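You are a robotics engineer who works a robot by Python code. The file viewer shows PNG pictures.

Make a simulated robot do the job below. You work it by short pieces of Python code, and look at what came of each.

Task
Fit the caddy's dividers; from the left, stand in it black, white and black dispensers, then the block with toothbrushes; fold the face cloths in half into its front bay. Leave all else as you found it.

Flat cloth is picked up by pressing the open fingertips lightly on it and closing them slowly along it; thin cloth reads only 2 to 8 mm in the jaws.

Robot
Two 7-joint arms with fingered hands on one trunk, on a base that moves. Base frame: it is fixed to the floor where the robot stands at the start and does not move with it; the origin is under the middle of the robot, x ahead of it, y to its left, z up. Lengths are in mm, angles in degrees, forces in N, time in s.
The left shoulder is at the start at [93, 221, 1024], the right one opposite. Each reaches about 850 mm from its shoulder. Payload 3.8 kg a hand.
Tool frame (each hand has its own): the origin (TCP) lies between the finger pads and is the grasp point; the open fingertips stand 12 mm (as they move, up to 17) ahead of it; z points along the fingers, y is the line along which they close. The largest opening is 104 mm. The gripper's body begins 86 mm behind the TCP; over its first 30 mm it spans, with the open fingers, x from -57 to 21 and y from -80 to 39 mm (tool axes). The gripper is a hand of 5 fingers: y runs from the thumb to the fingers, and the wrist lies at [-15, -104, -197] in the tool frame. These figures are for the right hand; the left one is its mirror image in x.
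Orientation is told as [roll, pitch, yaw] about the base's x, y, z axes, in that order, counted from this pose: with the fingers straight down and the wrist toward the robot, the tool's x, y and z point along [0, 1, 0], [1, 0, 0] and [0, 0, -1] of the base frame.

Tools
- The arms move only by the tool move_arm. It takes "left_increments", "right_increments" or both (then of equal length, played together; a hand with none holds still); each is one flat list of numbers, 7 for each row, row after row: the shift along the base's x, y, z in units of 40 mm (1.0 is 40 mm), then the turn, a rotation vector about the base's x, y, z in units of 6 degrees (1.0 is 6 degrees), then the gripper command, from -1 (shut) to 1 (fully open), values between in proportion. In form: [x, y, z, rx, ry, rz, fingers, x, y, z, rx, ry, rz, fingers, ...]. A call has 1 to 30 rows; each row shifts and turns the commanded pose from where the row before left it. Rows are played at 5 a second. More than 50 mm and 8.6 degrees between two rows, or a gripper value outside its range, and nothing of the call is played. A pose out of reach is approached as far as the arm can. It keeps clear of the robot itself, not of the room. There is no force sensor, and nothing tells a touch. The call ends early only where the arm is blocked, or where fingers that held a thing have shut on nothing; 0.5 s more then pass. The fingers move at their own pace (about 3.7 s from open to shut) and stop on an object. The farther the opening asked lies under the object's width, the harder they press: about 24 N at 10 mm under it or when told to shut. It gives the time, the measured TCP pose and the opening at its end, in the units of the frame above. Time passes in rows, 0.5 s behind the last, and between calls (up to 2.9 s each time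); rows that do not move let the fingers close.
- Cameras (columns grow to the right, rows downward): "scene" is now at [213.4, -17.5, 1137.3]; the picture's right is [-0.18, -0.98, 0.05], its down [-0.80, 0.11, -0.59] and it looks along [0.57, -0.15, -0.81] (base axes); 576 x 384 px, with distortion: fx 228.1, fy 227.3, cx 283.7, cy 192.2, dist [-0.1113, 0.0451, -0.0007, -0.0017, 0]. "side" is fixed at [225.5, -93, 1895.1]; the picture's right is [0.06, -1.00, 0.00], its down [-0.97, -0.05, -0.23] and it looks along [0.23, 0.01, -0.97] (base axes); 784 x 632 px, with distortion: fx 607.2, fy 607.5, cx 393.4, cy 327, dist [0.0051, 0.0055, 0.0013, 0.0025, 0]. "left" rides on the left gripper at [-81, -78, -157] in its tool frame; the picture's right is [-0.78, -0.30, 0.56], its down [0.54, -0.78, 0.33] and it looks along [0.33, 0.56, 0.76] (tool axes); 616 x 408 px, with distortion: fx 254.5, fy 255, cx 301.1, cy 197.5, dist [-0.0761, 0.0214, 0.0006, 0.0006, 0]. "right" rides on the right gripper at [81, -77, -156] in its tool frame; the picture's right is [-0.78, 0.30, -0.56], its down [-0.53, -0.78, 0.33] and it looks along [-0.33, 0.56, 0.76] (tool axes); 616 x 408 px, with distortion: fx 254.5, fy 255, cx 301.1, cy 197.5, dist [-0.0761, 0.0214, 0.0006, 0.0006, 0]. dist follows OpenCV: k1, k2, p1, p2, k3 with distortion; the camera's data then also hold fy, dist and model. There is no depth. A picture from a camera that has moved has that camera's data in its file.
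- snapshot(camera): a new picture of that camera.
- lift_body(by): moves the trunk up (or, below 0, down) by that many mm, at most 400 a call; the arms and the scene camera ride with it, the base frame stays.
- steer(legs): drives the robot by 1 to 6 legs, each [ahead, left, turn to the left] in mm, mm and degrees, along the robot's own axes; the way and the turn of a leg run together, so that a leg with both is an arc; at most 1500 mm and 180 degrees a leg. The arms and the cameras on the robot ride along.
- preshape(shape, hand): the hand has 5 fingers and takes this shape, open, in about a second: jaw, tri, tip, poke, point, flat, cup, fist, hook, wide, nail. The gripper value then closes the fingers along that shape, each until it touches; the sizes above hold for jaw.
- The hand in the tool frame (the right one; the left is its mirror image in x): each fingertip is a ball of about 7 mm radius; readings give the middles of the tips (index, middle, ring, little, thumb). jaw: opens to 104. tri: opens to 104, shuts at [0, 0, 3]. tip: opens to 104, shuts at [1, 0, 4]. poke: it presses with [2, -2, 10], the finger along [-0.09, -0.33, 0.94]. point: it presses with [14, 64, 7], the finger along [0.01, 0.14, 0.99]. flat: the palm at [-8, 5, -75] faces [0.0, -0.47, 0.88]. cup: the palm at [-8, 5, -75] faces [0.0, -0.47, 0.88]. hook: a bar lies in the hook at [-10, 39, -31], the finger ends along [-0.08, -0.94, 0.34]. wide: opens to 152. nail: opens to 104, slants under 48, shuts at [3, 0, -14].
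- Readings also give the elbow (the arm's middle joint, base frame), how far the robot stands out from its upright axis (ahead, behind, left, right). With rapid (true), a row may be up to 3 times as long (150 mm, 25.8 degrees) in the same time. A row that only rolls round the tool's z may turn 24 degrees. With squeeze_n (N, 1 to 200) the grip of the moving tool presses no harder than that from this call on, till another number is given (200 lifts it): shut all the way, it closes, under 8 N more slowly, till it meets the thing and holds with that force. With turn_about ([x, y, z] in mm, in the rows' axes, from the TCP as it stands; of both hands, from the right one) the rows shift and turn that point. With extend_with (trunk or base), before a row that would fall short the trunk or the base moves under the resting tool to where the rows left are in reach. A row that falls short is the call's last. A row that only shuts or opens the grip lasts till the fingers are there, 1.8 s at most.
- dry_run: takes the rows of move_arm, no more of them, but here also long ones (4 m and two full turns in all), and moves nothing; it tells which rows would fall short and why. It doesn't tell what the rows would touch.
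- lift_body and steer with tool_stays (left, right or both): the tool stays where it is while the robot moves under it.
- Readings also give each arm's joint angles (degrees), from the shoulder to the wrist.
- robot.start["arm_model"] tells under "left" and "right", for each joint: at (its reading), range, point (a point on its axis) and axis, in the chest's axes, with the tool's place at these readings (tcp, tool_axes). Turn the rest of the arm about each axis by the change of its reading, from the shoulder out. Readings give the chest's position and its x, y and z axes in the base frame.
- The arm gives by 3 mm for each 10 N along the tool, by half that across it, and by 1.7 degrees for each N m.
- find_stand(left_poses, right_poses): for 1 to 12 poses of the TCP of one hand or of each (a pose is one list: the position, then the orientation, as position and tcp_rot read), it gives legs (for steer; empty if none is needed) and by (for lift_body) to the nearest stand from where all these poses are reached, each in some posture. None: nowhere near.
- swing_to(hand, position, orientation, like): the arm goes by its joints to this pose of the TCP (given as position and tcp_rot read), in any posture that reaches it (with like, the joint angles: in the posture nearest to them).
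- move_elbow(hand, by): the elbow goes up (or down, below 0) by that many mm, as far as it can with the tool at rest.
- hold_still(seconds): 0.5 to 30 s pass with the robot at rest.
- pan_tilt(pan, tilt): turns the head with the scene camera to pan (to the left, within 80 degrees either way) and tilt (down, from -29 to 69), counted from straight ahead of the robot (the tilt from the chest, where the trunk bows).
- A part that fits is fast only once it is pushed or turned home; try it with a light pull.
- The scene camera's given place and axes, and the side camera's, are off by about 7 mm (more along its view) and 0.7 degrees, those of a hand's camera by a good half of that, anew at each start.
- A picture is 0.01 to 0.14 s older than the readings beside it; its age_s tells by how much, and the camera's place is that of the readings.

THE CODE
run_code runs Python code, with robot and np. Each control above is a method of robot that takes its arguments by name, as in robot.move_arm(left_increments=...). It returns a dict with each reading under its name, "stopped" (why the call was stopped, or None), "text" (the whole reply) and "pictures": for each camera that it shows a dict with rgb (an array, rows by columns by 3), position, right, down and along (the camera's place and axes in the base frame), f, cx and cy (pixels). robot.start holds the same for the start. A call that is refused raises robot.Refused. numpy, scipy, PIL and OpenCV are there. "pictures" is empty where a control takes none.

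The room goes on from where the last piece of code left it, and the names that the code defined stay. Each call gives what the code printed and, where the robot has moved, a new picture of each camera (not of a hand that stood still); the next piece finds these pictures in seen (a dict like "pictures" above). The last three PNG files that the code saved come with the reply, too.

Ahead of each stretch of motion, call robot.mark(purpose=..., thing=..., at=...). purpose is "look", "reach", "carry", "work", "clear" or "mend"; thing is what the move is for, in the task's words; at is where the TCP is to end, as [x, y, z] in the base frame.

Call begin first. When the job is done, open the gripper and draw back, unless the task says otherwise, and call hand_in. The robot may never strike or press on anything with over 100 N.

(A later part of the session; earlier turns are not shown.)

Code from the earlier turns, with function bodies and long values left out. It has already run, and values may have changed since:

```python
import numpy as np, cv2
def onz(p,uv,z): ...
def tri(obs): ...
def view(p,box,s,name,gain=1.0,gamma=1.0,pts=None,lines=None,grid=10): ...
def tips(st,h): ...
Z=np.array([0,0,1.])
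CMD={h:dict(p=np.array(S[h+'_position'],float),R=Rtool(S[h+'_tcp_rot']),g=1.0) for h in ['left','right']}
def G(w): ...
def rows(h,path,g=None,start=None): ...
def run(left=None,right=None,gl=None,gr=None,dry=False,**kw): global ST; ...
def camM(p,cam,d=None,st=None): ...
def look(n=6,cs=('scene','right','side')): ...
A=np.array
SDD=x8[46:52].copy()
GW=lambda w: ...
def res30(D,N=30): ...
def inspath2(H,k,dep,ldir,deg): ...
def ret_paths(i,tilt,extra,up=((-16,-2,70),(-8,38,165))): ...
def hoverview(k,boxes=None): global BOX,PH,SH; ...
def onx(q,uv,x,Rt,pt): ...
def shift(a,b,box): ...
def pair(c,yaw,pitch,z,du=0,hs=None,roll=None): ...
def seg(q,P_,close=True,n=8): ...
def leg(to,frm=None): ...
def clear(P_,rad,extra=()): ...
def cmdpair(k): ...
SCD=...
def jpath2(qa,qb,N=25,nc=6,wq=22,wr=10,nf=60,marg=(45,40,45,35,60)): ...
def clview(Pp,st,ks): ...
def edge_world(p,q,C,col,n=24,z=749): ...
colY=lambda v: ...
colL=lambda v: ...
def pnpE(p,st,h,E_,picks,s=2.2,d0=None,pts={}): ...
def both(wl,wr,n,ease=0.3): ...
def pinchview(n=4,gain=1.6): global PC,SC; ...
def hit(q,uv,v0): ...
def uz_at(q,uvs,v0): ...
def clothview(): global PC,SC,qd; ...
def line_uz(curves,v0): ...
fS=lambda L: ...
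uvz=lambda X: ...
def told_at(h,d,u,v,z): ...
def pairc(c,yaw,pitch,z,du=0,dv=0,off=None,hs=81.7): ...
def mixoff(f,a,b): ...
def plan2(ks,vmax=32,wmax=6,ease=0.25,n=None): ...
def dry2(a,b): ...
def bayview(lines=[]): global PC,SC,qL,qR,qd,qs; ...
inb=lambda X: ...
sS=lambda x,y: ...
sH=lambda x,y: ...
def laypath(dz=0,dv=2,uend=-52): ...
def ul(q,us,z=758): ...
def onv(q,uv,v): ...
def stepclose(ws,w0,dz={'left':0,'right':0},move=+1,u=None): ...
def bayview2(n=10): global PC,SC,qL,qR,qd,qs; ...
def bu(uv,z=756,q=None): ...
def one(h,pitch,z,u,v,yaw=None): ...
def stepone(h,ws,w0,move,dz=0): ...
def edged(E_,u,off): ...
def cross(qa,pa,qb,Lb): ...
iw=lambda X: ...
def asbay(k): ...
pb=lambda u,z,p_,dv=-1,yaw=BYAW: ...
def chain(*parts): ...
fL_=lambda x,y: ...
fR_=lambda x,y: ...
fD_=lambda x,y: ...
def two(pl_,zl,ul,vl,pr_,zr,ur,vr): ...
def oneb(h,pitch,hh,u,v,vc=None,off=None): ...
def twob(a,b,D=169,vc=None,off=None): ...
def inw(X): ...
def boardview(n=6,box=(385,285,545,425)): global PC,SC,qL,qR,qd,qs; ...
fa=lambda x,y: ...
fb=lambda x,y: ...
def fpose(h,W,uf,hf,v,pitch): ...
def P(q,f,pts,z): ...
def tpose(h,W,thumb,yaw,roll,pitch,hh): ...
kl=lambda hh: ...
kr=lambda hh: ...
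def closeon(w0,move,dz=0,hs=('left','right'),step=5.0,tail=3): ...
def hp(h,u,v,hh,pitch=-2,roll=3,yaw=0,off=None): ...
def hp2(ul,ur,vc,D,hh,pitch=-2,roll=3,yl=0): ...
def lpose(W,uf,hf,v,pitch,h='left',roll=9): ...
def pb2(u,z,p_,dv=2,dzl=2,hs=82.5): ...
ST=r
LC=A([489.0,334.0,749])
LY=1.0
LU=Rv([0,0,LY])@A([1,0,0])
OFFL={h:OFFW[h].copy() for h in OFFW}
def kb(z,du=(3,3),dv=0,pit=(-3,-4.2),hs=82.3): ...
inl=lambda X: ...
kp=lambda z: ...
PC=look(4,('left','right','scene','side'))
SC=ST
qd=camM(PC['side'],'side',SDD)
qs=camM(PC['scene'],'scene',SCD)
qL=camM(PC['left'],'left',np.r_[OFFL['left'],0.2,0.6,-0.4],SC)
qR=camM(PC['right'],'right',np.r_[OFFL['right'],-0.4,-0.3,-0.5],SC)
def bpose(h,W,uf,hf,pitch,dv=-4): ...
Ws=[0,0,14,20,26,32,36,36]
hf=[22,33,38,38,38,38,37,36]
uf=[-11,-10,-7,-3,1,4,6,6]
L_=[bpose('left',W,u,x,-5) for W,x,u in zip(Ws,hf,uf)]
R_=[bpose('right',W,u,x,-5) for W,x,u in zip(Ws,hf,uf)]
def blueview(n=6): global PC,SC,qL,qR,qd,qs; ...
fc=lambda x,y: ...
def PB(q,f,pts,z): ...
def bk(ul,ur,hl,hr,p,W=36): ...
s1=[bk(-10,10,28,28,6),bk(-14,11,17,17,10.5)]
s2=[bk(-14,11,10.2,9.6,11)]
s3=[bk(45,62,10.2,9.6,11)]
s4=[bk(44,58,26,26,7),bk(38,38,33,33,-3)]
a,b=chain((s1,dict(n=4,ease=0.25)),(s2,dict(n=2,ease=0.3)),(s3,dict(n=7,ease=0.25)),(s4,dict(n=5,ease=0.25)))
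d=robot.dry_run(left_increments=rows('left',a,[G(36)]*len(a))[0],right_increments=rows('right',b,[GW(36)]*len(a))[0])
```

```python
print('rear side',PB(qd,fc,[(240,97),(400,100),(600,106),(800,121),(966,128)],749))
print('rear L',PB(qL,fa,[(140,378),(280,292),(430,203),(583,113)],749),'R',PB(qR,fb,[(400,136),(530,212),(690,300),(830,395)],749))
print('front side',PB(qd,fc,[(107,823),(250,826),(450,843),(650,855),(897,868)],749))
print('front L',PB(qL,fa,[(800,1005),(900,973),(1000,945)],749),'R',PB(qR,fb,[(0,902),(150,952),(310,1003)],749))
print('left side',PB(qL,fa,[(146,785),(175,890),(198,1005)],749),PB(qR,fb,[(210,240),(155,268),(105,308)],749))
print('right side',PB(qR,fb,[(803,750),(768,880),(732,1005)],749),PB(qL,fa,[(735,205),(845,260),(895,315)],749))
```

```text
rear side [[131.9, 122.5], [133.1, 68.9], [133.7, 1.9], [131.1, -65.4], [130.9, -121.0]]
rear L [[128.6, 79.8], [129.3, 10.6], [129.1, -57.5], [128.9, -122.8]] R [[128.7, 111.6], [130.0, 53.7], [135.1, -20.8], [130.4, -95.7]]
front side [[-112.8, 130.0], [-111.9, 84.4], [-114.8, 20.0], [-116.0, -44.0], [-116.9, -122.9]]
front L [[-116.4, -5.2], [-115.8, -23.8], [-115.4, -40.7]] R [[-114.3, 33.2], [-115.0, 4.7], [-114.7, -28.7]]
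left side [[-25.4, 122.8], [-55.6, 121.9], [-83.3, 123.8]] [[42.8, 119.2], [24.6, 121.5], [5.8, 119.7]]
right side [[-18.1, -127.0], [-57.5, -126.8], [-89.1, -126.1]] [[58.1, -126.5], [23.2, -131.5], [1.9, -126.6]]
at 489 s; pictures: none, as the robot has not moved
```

```python
def kq(w,zl,zr,w0=41):
    p=-min(np.degrees(np.arcsin(3.4/(w+14))),5.8); d=(w0-w)/2
    return {'left':pairc(LC,LY,p,zl,du=8.8+d,dv=-1.5,off=OFFL,hs=82.3)['left'],'right':pairc(LC,LY,p+0.3,zr,du=8.5+d,dv=-1.5,off=OFFL,hs=82.3)['right']}
a,b=chain(([kq(41,770,769)],dict(n=2,ease=0.01)),([kq(41,761.5,760.2)],dict(n=3,ease=0.3)))
robot.mark(purpose='reach',thing='blue face cloth',at=list(np.round(b[-1][0])))
r=run(left=a,right=b,gl=[G(41)]*len(a),gr=[GW(41)]*len(a))
ez={h:ST[h+'_position'][2]-CMD[h]['p'][2] for h in CMD}
for h in ('left','right'): print(h,[inl(t) for t in tips(ST,h)+OFFL[h]])
if all(0.8<e<4 for e in ez.values()):
    full=[36,31,26,21,16,11,7,5,5,5]; cmd=[36,31,26,21,16,0,0,0,0,0]
    ks=[kq(w,761.5,760.2) for w in full]
    r=run(left=[k['left'] for k in ks],right=[k['right'] for k in ks],gl=[G(w) for w in cmd],gr=[GW(w) for w in cmd])
    for h in ('left','right'): print(h,[inl(t) for t in tips(ST,h)+OFFL[h]])
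blueview(4)
```

```text
t 490.5 stopped None base [-144.4, 177.2, -2.0] chest [-91.5, 174.7, 1036.8]
left [495.7, 413.6, 776.9] [-8.8, -3.8, 1.0] w 41.2 err [ 0.8 -1.3  2.4] q [89.5, 65.2, -79.3, 103.1, 57.0, -51.7, 52.5] elb [107.1, 641.9, 986.1]
right [493.8, 251.9, 769.8] [9.2, -3.6, 1.7] w 41.9 err [-0.4 -1.5  2.1] q [99.0, 11.8, -91.7, 81.0, 45.8, -63.9, 78.9] elb [227.1, -87.9, 983.8]
left [[37.7, 72.5, 15.8], [38.0, 88.7, 13.1], [38.2, 106.3, 14.6], [39.6, 122.8, 23.8], [-17.1, 78.6, 12.5]]
right [[35.6, -78.1, 13.8], [36.3, -94.5, 11.6], [36.4, -112.0, 11.5], [37.6, -128.6, 22.2], [-21.0, -84.0, 11.0]]
t 492.9 stopped None base [-144.4, 177.2, -2.0] chest [-91.0, 174.7, 1036.1]
left [513.3, 412.6, 777.1] [-8.7, -5.8, 0.8] w 8.6 err [ 0.4 -2.7  2.6] q [91.3, 63.3, -81.4, 100.2, 55.7, -49.3, 52.8] elb [116.2, 637.0, 985.9]
right [511.9, 251.4, 769.4] [9.1, -5.7, 1.9] w 3.9 err [-0.3 -2.3  1.7] q [98.7, 10.8, -91.6, 77.8, 44.0, -61.7, 77.8] elb [228.0, -82.8, 982.0]
left [[41.1, 72.4, 15.0], [39.0, 88.1, 13.5], [35.3, 104.3, 13.6], [35.6, 121.3, 23.4], [25.5, 75.3, 17.8]]
right [[35.2, -77.7, 13.0], [32.3, -96.4, 11.9], [32.7, -113.4, 10.4], [33.1, -129.0, 20.9], [30.5, -85.7, 18.3]]
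at 493 s; pictures: scene, right, left, side, a.png, b.png, c.png
```

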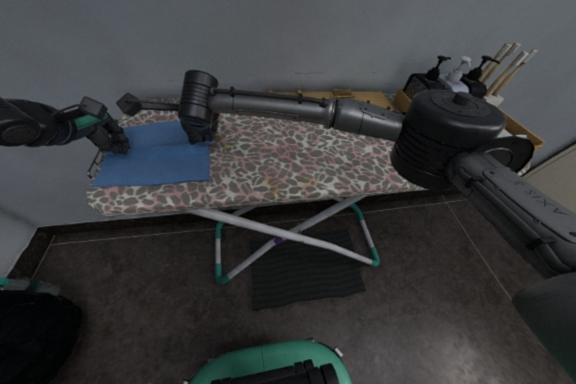

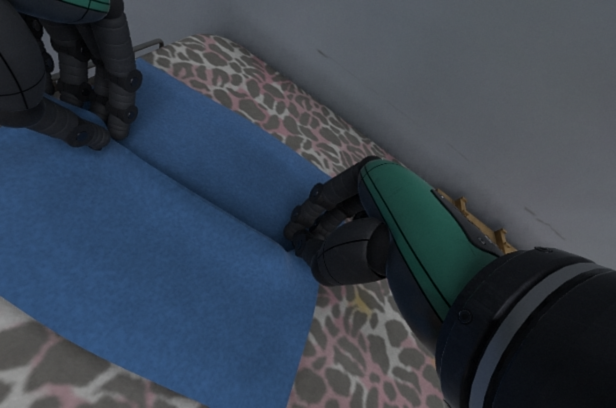

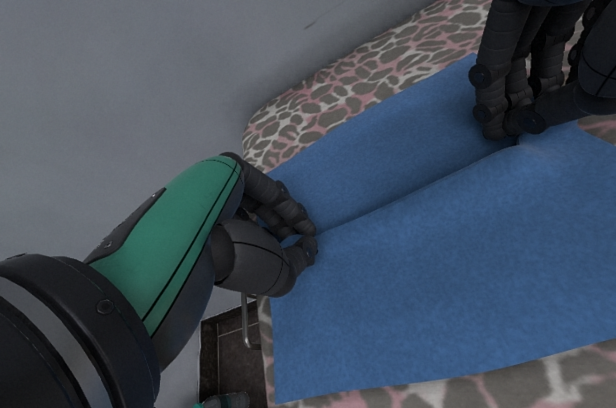

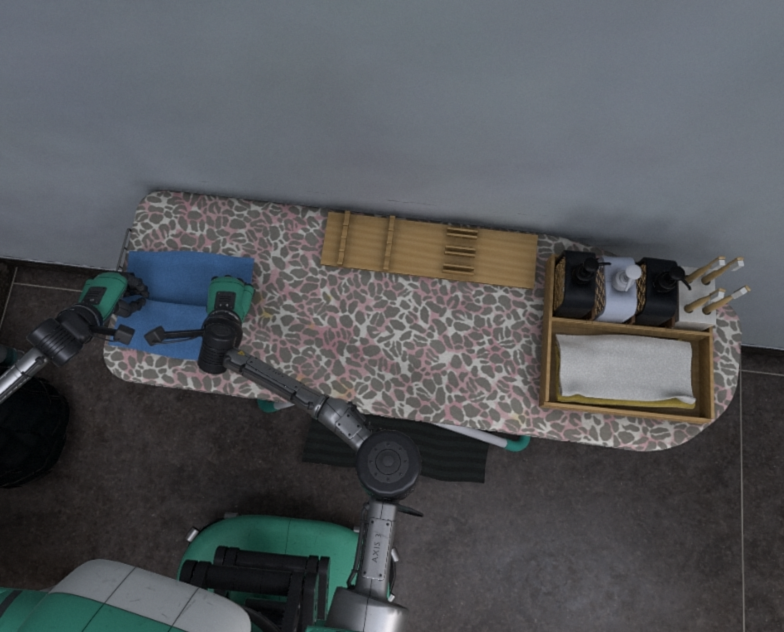

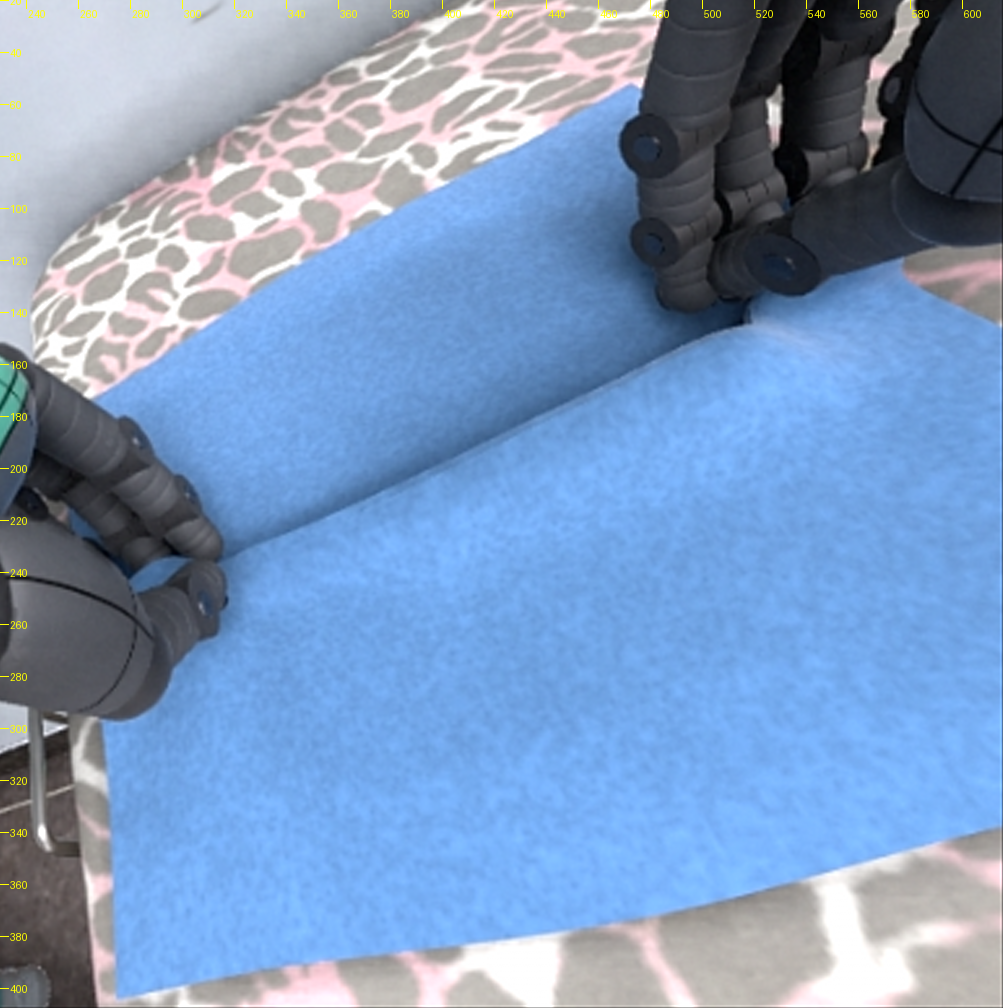

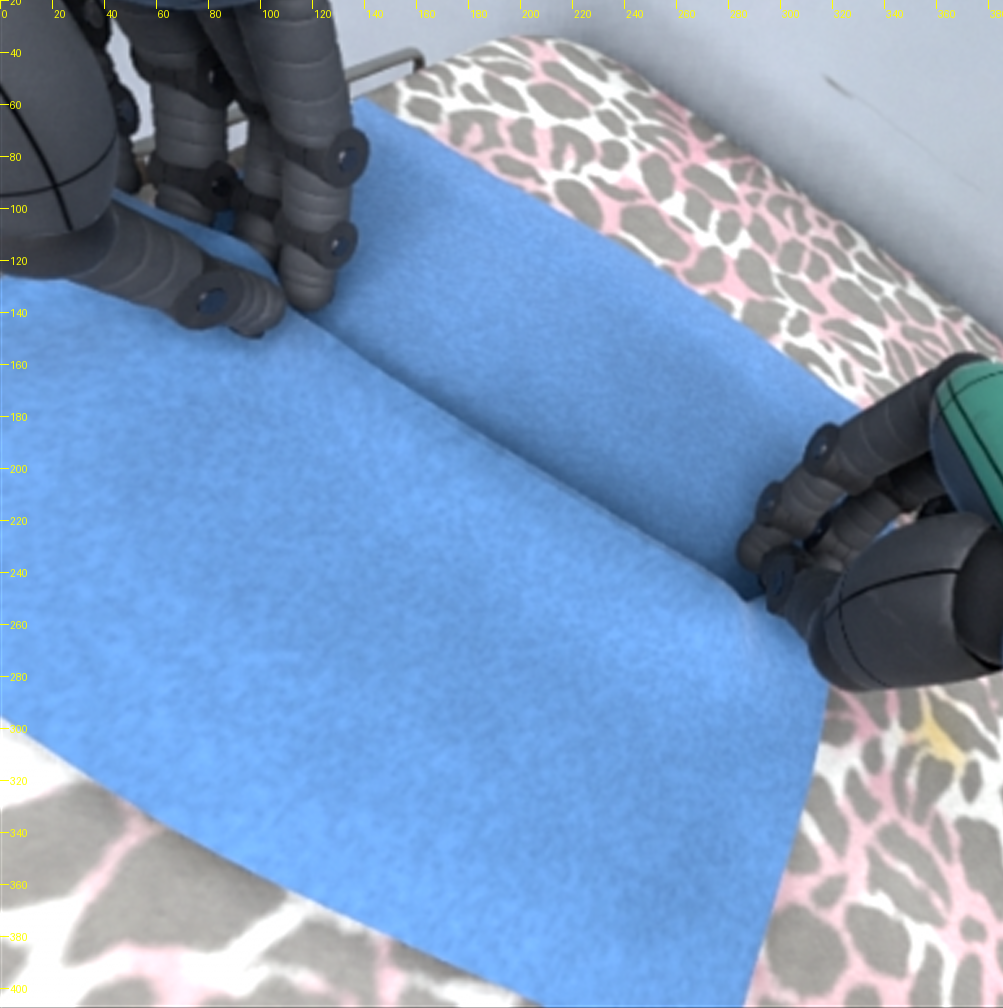

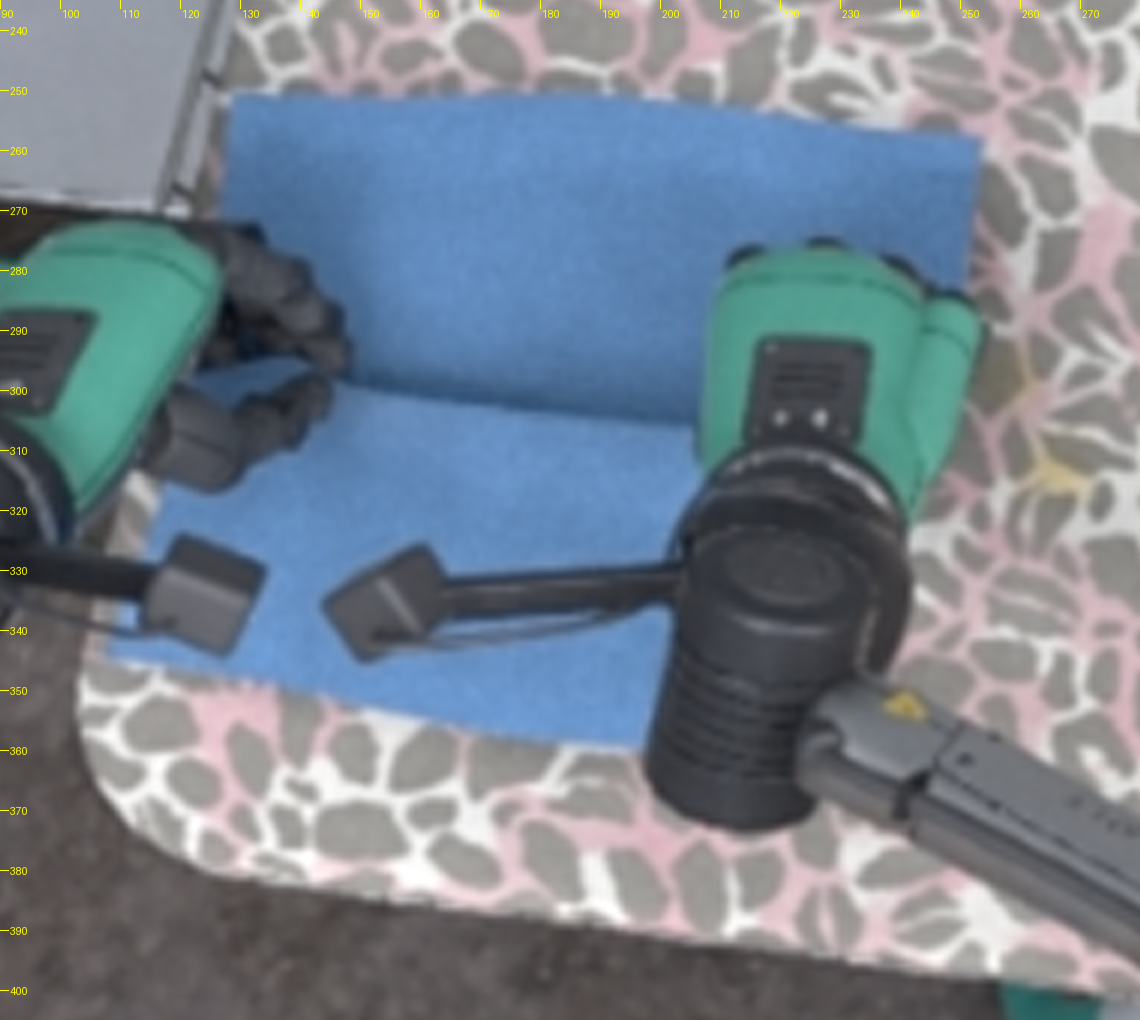

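```python
Ws=[0,0,14,20,26,30,30]; hf=[22,33,39,40,40,40,39]; uf=[35,37,39,40,41,41,41]
R_=[bpose('right',W,u,x,-5.5,dv=-1.5) for W,x,u in zip(Ws,hf,uf)]
pl,Rl=CMD['left']['p'].copy(),CMD['left']['R'].copy()
L_=[(pl+Z*d-LU*e,Rl) for d,e in zip([2,7,15,24,31,35,36],[0,0.5,1.5,3,4,5,5])]
robot.mark(purpose='mend',thing='blue face cloth',at=list(np.round(R_[-1][0])))
r=run(left=L_,right=R_,gl=[-1]*7,gr=[GW(w) for w in Ws])
for h in ('left','right'): print(h,[inl(t) for t in tips(ST,h)+OFFL[h]])
blueview(6)
```

```text
t 494.8 stopped None base [-144.4, 177.2, -2.0] chest [-90.4, 175.2, 1036.0]
left [509.1, 414.1, 810.1] [-8.7, -5.6, 0.9] w 5.6 err [ 1.2 -1.1 -0.4] q [93.7, 64.7, -79.2, 102.4, 59.0, -53.4, 51.0] elb [111.9, 641.0, 995.0]
right [503.3, 251.7, 797.4] [9.2, -5.6, 1.8] w 29.2 err [-0.3 -1.8  0.4] q [101.6, 12.1, -90.7, 81.4, 46.5, -64.7, 78.2] elb [228.9, -90.1, 996.9]
left [[36.6, 71.7, 47.8], [34.9, 91.0, 45.7], [28.6, 106.4, 45.6], [29.3, 123.1, 56.0], [21.3, 76.9, 50.8]]
right [[38.6, -78.7, 41.7], [40.5, -94.5, 39.8], [39.6, -112.9, 40.4], [42.1, -128.8, 50.4], [-4.7, -85.8, 37.2]]
at 495 s; pictures: scene, right, left, side, a.png, b.png, c.png
```

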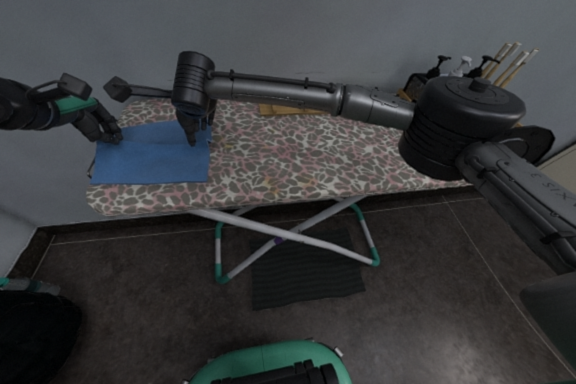

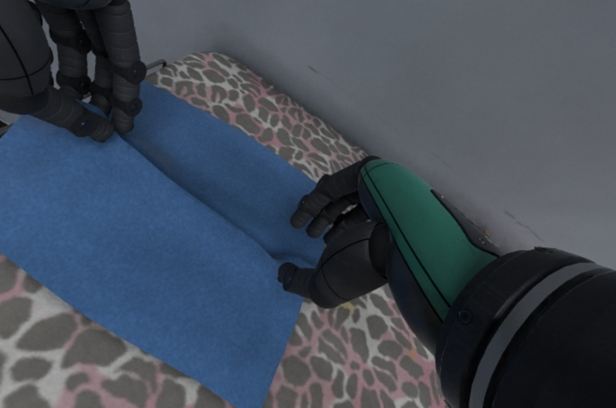

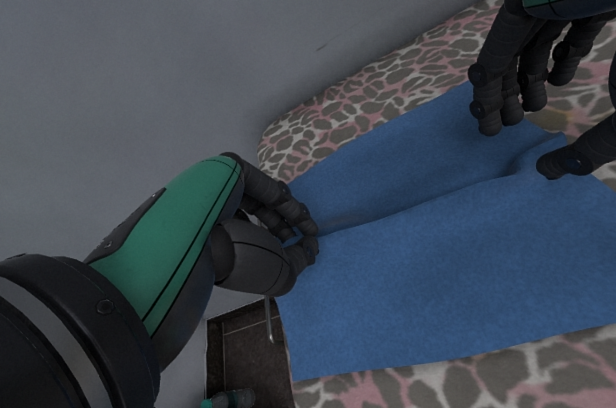

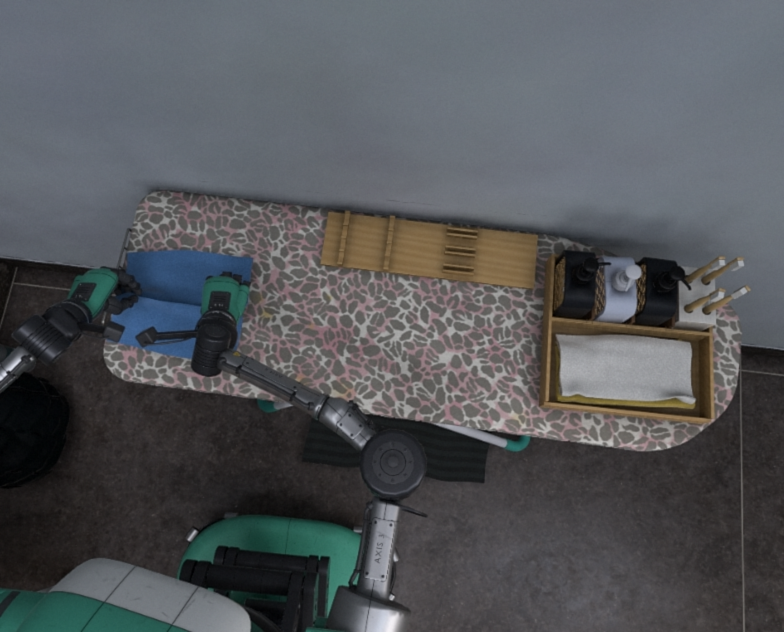

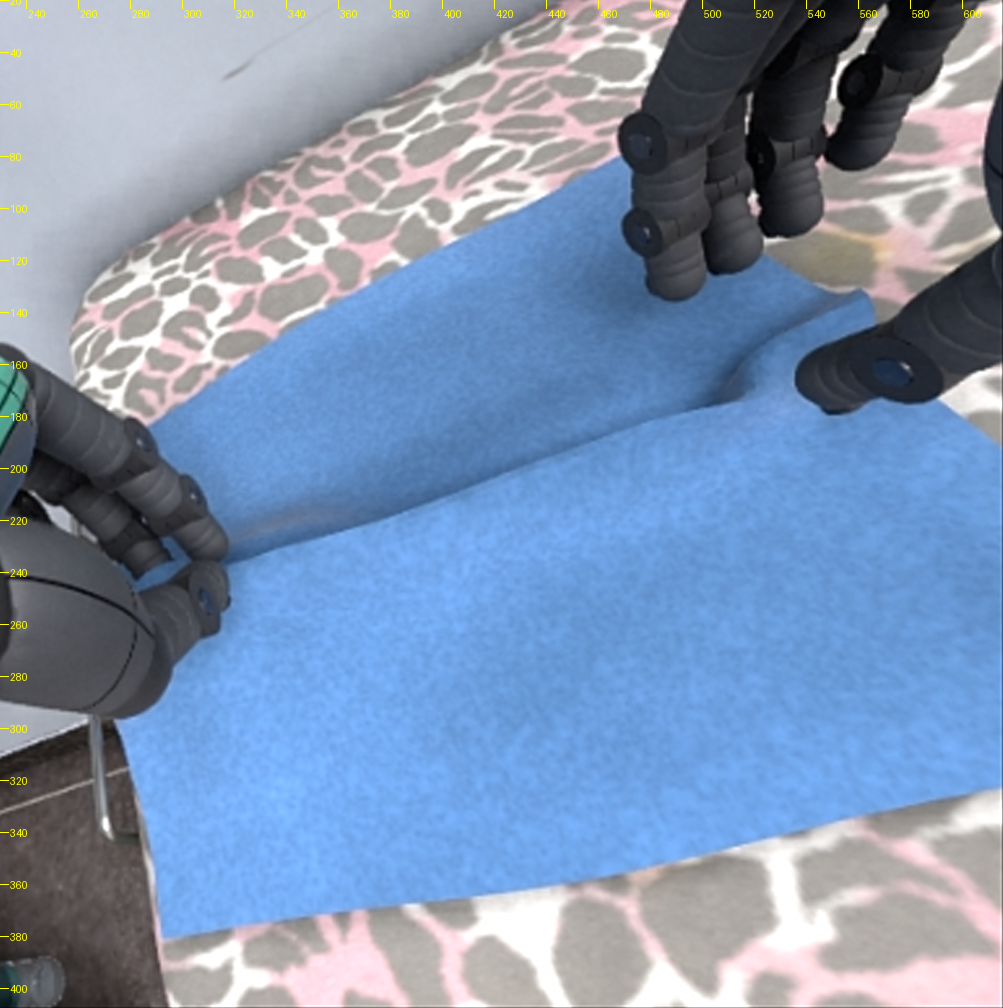

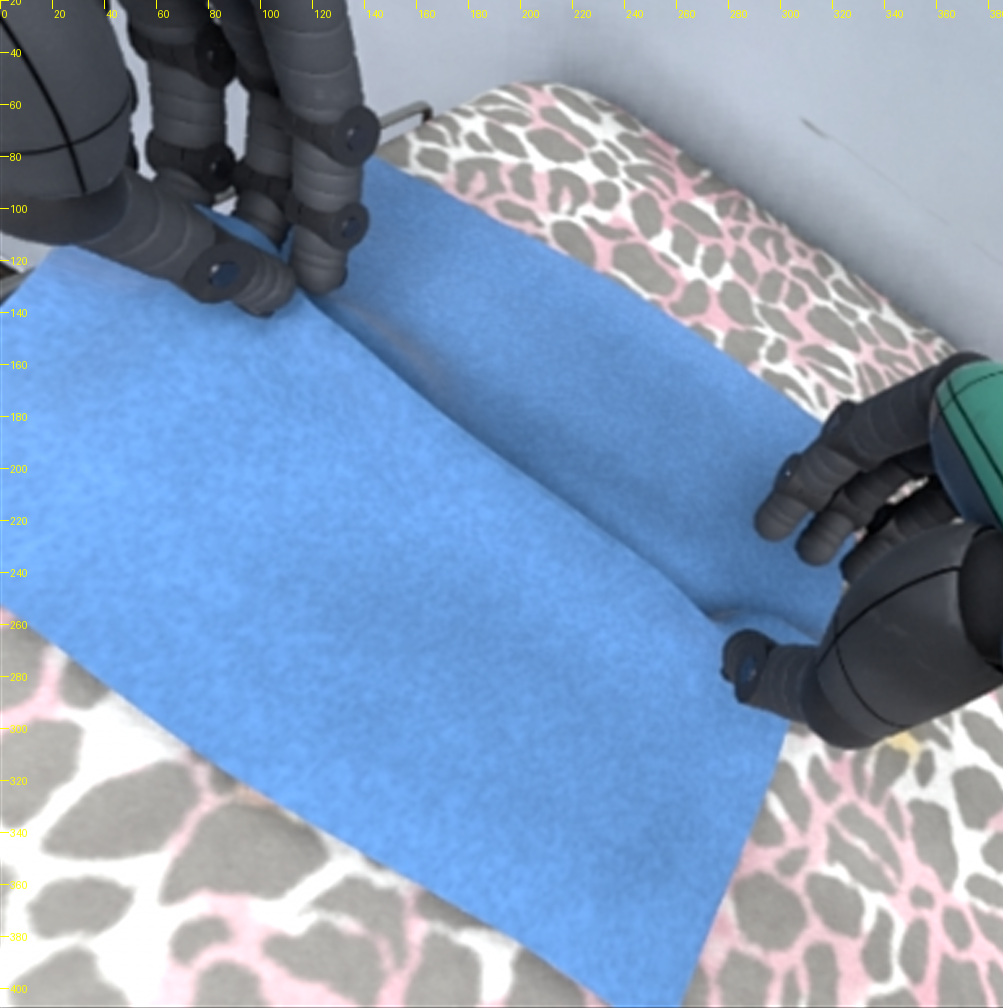

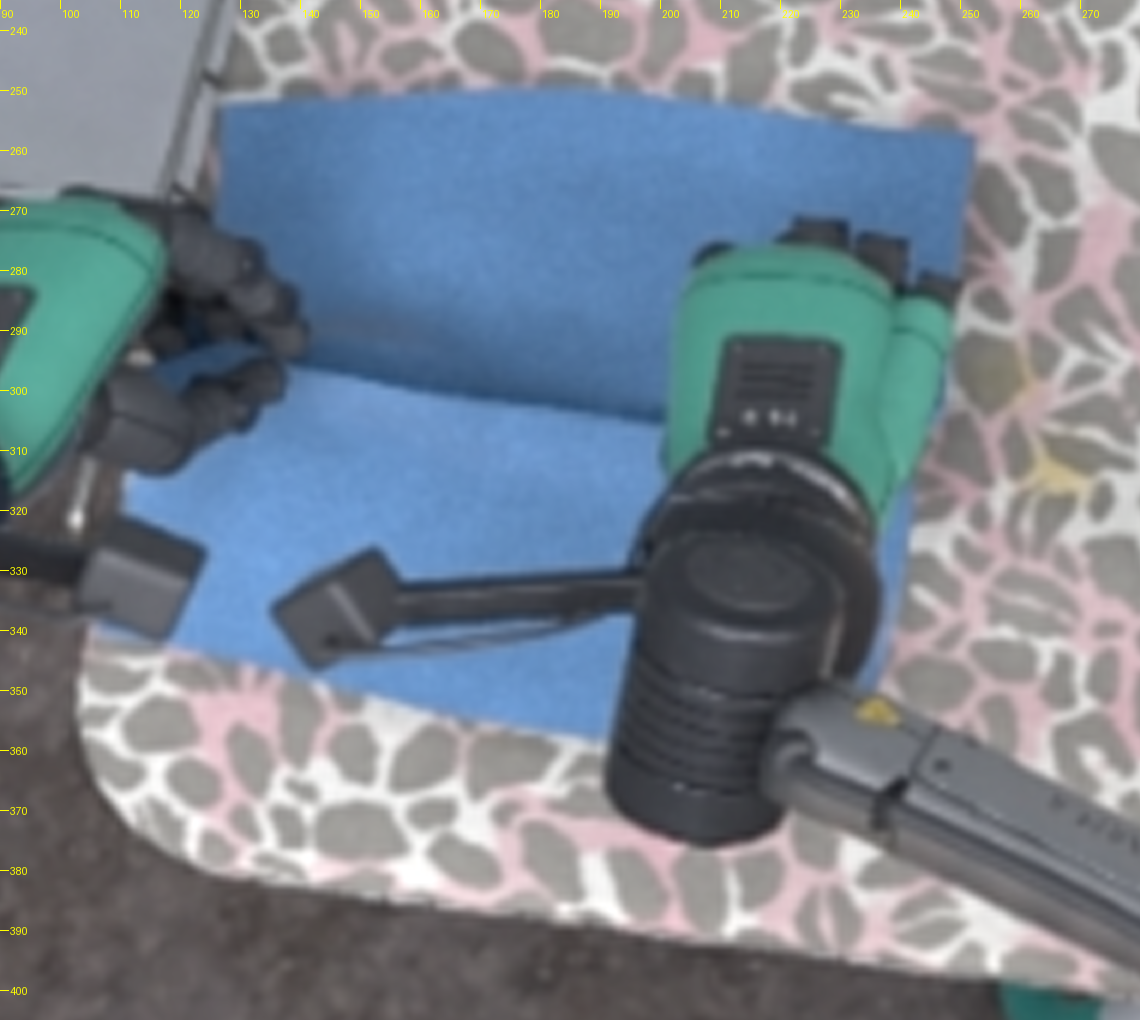

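```python
X,e=tri([(qL,A(fa(722,403))),(qR,A(fb(706,618)))]); print('kink',inl(X),e)
print('rear side',PB(qd,fc,[(220,102),(400,92),(560,86),(800,113),(900,128),(976,138)],749))
print('rear L',PB(qL,fa,[(160,420),(400,268),(520,210),(618,157)],749),'R',PB(qR,fb,[(530,232),(690,325),(820,420)],749))
print('front L',PB(qL,fa,[(162,938),(400,905),(600,878),(800,828),(1000,788)],749),'R',PB(qR,fb,[(30,628),(200,755),(400,872),(520,942),(612,1003)],749))
for z in (755,762,769):
    print(z,'L',PB(qL,fa,[(400,512),(560,452),(660,420),(722,403),(750,357),(800,325),(862,293)],z),'\n   R',PB(qR,fb,[(450,418),(560,495),(650,565),(706,618),(760,614),(815,640)],z))
print('right side',PB(qR,fb,[(785,735),(730,870),(680,1005)],749),PB(qL,fa,[(765,258),(830,292),(875,322),(945,403),(1000,445)],749))
view(qL,(460,90,616,230),7,'a.png',gain=2.4,gamma=1.2,grid=10); view(qR,(220,190,350,320),7,'b.png',gain=2.4,gamma=1.2,grid=10); view(qs,(150,115,230,195),12,'c.png',gain=2.2,gamma=1.1,grid=10)
```

```text
kink [14.8, -77.3, 9.0] [array([0.3, 0.9]), array([ 0.6, -0.7])]
rear side [[129.9, 128.9], [135.9, 69.3], [140.2, 16.1], [133.9, -65.1], [130.0, -99.0], [127.6, -124.7]]
rear L [[130.4, 85.9], [135.3, -34.4], [129.2, -84.8], [127.2, -125.5]] R [[136.6, 54.5], [139.1, -23.3], [130.5, -95.3]]
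front L [[-53.1, 138.3], [-65.5, 67.3], [-75.0, 19.2], [-79.5, -24.5], [-84.0, -60.5]] R [[-64.5, 71.0], [-74.1, 23.7], [-80.2, -29.9], [-84.6, -64.0], [-89.8, -91.9]]
755 L [[33.4, 17.0], [26.1, -34.0], [20.2, -62.2], [16.0, -78.1], [24.6, -93.5], [26.2, -110.0], [26.1, -128.0]] 
   R [[34.9, 27.3], [29.4, -15.7], [22.2, -52.7], [14.5, -77.3], [25.2, -94.9], [26.2, -117.8]]
762 L [[29.8, 17.2], [22.8, -32.0], [17.1, -59.2], [13.0, -74.6], [21.3, -89.4], [22.9, -105.3], [22.8, -122.7]] 
   R [[30.7, 25.4], [25.4, -16.1], [18.5, -51.8], [11.0, -75.5], [21.4, -92.6], [22.3, -114.6]]
769 L [[26.2, 17.4], [19.4, -30.0], [14.0, -56.2], [10.0, -71.1], [18.1, -85.4], [19.5, -100.7], [19.4, -117.4]] 
   R [[26.5, 23.5], [21.4, -16.5], [14.8, -50.9], [7.6, -73.8], [17.6, -90.2], [18.5, -111.4]]
right side [[-7.4, -118.7], [-51.2, -113.0], [-85.5, -109.9]] [[55.4, -124.8], [34.1, -127.4], [19.1, -127.4], [-9.6, -119.6], [-24.2, -118.6]]
at 495 s; pictures: a.png, b.png, c.png
```

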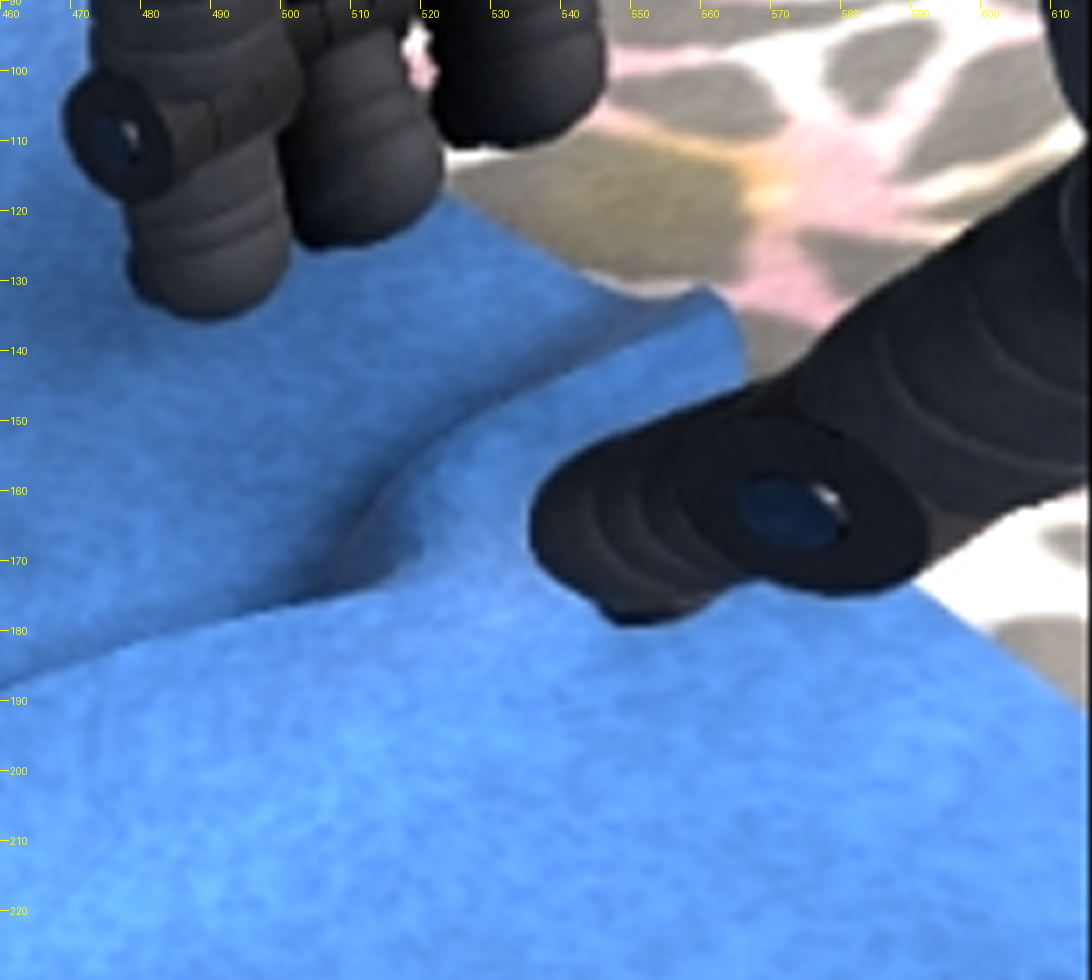

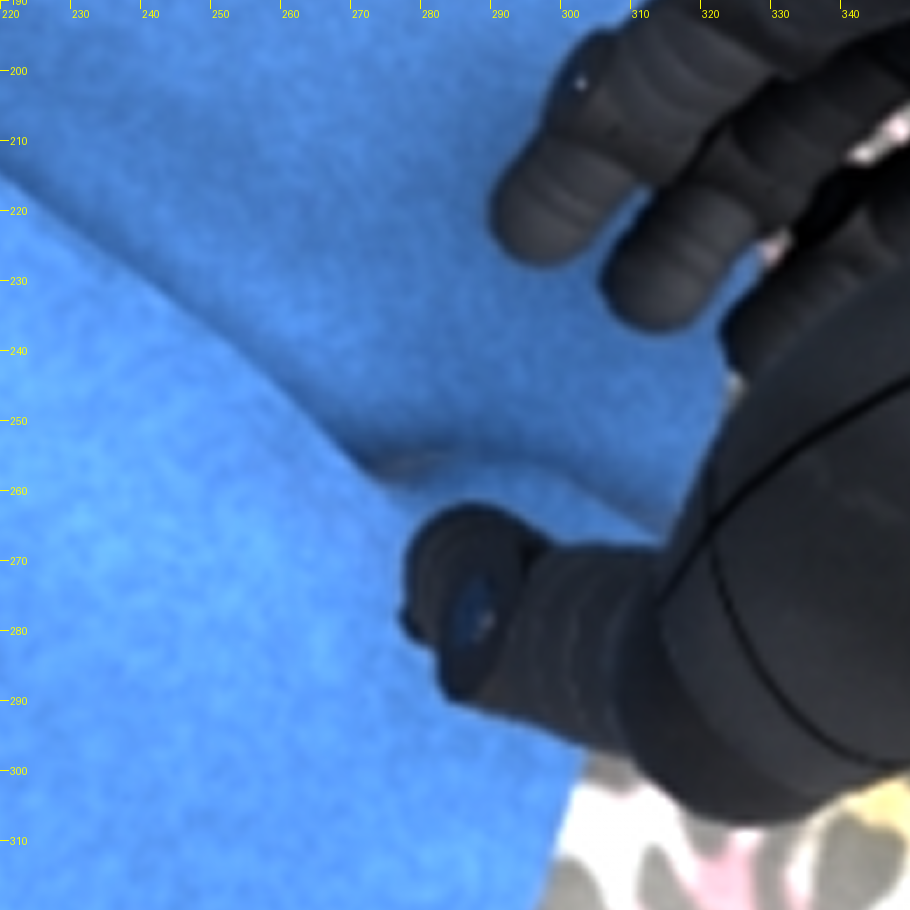

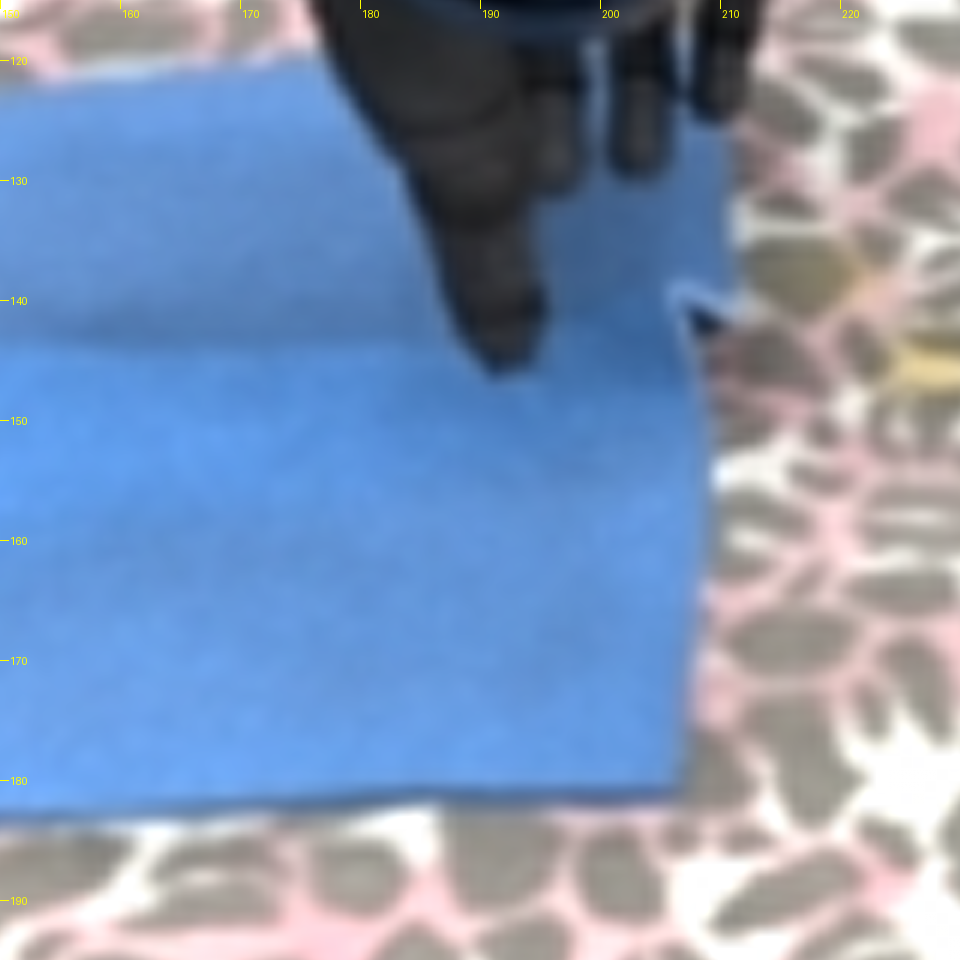

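```python
def kr2(z,u=21.5,p=-5.3): return pairc(LC,LY,p,z,du=u,dv=-8.5,off=OFFL,hs=82.3)['right']
R_=[kr2(z) for z in (783,774,766,761.5,760.2)]
robot.mark(purpose='mend',thing='blue face cloth',at=list(np.round(R_[-1][0])))
r=run(right=R_,gr=[GW(26)]*5)
print([inl(t) for t in tips(ST,'right')+OFFL['right']])
PC=look(4,('left','right')); view(PC['left'],(460,90,616,230),6,'a.png',gain=2.4,gamma=1.1,grid=10); view(PC['right'],(220,190,350,320),6,'b.png',gain=2.4,gamma=1.1,grid=10)
```

```text
t 496.0 stopped None base [-144.5, 177.2, -2.0] chest [-91.1, 174.8, 1036.3]
right [506.9, 244.9, 769.9] [9.3, -5.6, 1.8] w 27.6 err [-0.4 -1.7  2.2] q [98.8, 12.6, -91.7, 80.2, 44.0, -62.1, 78.4] elb [226.9, -92.0, 981.8]
[[40.5, -85.8, 14.4], [41.4, -101.8, 12.0], [41.4, -120.1, 12.2], [44.3, -135.2, 22.5], [1.6, -92.7, 10.4]]
at 496 s; pictures: scene, right, side, a.png, b.png
```

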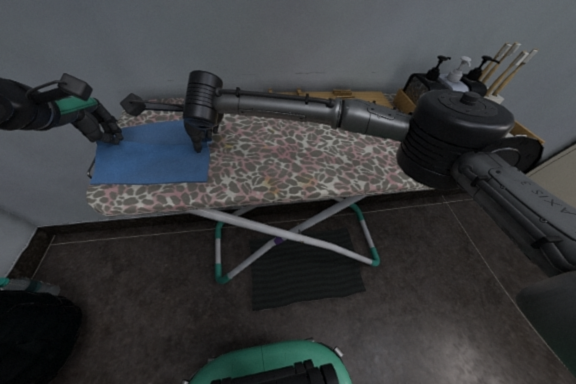

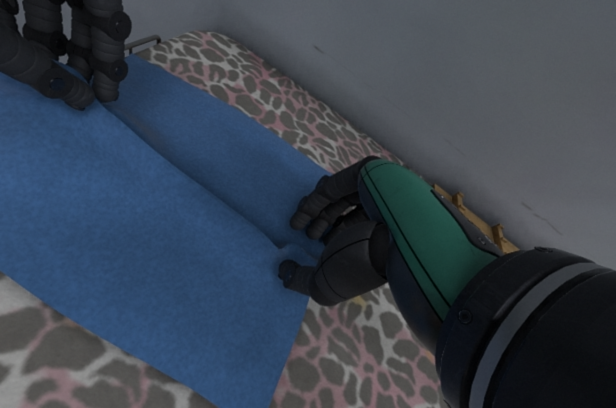

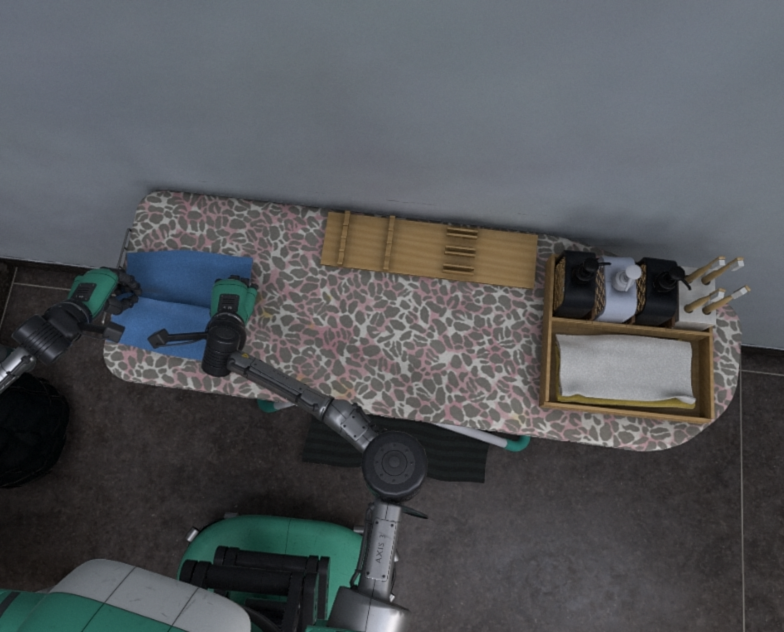

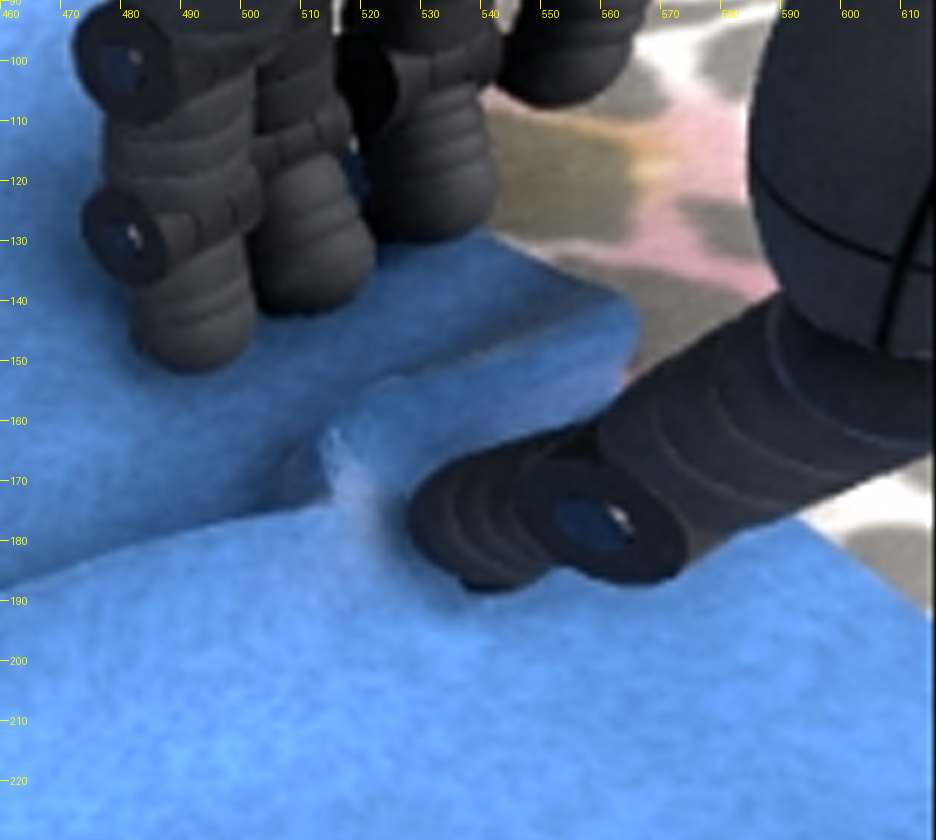

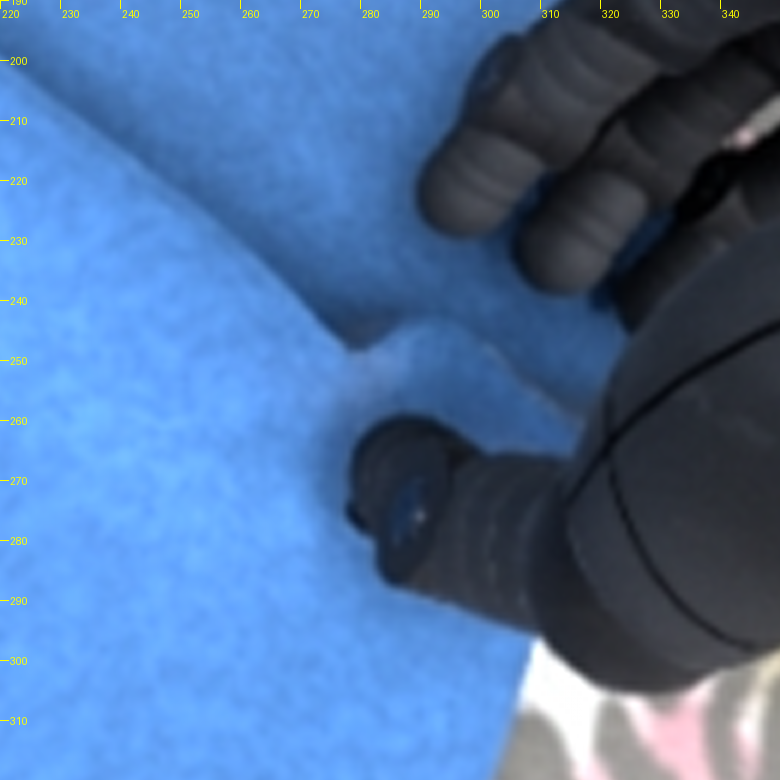

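```python
cmd=[21,16,0,0,0,0]
R_=[kr2(760.4,u=21.5+d,p=-5.0) for d in (0.3,0.6,1,1,1,1)]
robot.mark(purpose='mend',thing='blue face cloth',at=list(np.round(R_[-1][0])))
r=run(right=R_,gr=[GW(w) for w in cmd])
for h in ('left','right'): print(h,ST[h+'_width'],[inl(t) for t in tips(ST,h)+OFFL[h]])
PC=look(4,('left','right')); view(PC['left'],(460,90,616,230),6,'a.png',gain=2.4,gamma=1.1,grid=10); view(PC['right'],(220,190,350,320),6,'b.png',gain=2.4,gamma=1.1,grid=10)
```

```text
t 498.1 stopped None base [-144.4, 177.2, -2.0] chest [-90.7, 175.0, 1036.2]
right [508.3, 245.0, 769.2] [9.3, -5.5, 1.6] w 9.4 err [ 0.  -1.6  1.3] q [98.7, 12.5, -91.6, 79.9, 44.0, -62.1, 78.4] elb [227.1, -91.1, 982.1]
left 5.6 [[36.3, 71.7, 47.7], [34.6, 90.9, 45.6], [28.3, 106.3, 45.5], [29.0, 123.0, 55.9], [21.0, 76.8, 50.7]]
right 9.4 [[34.0, -86.4, 13.1], [33.7, -102.2, 10.9], [31.9, -119.1, 9.6], [32.6, -135.8, 21.0], [17.9, -90.3, 14.7]]
at 498 s; pictures: scene, right, side, a.png, b.png
```

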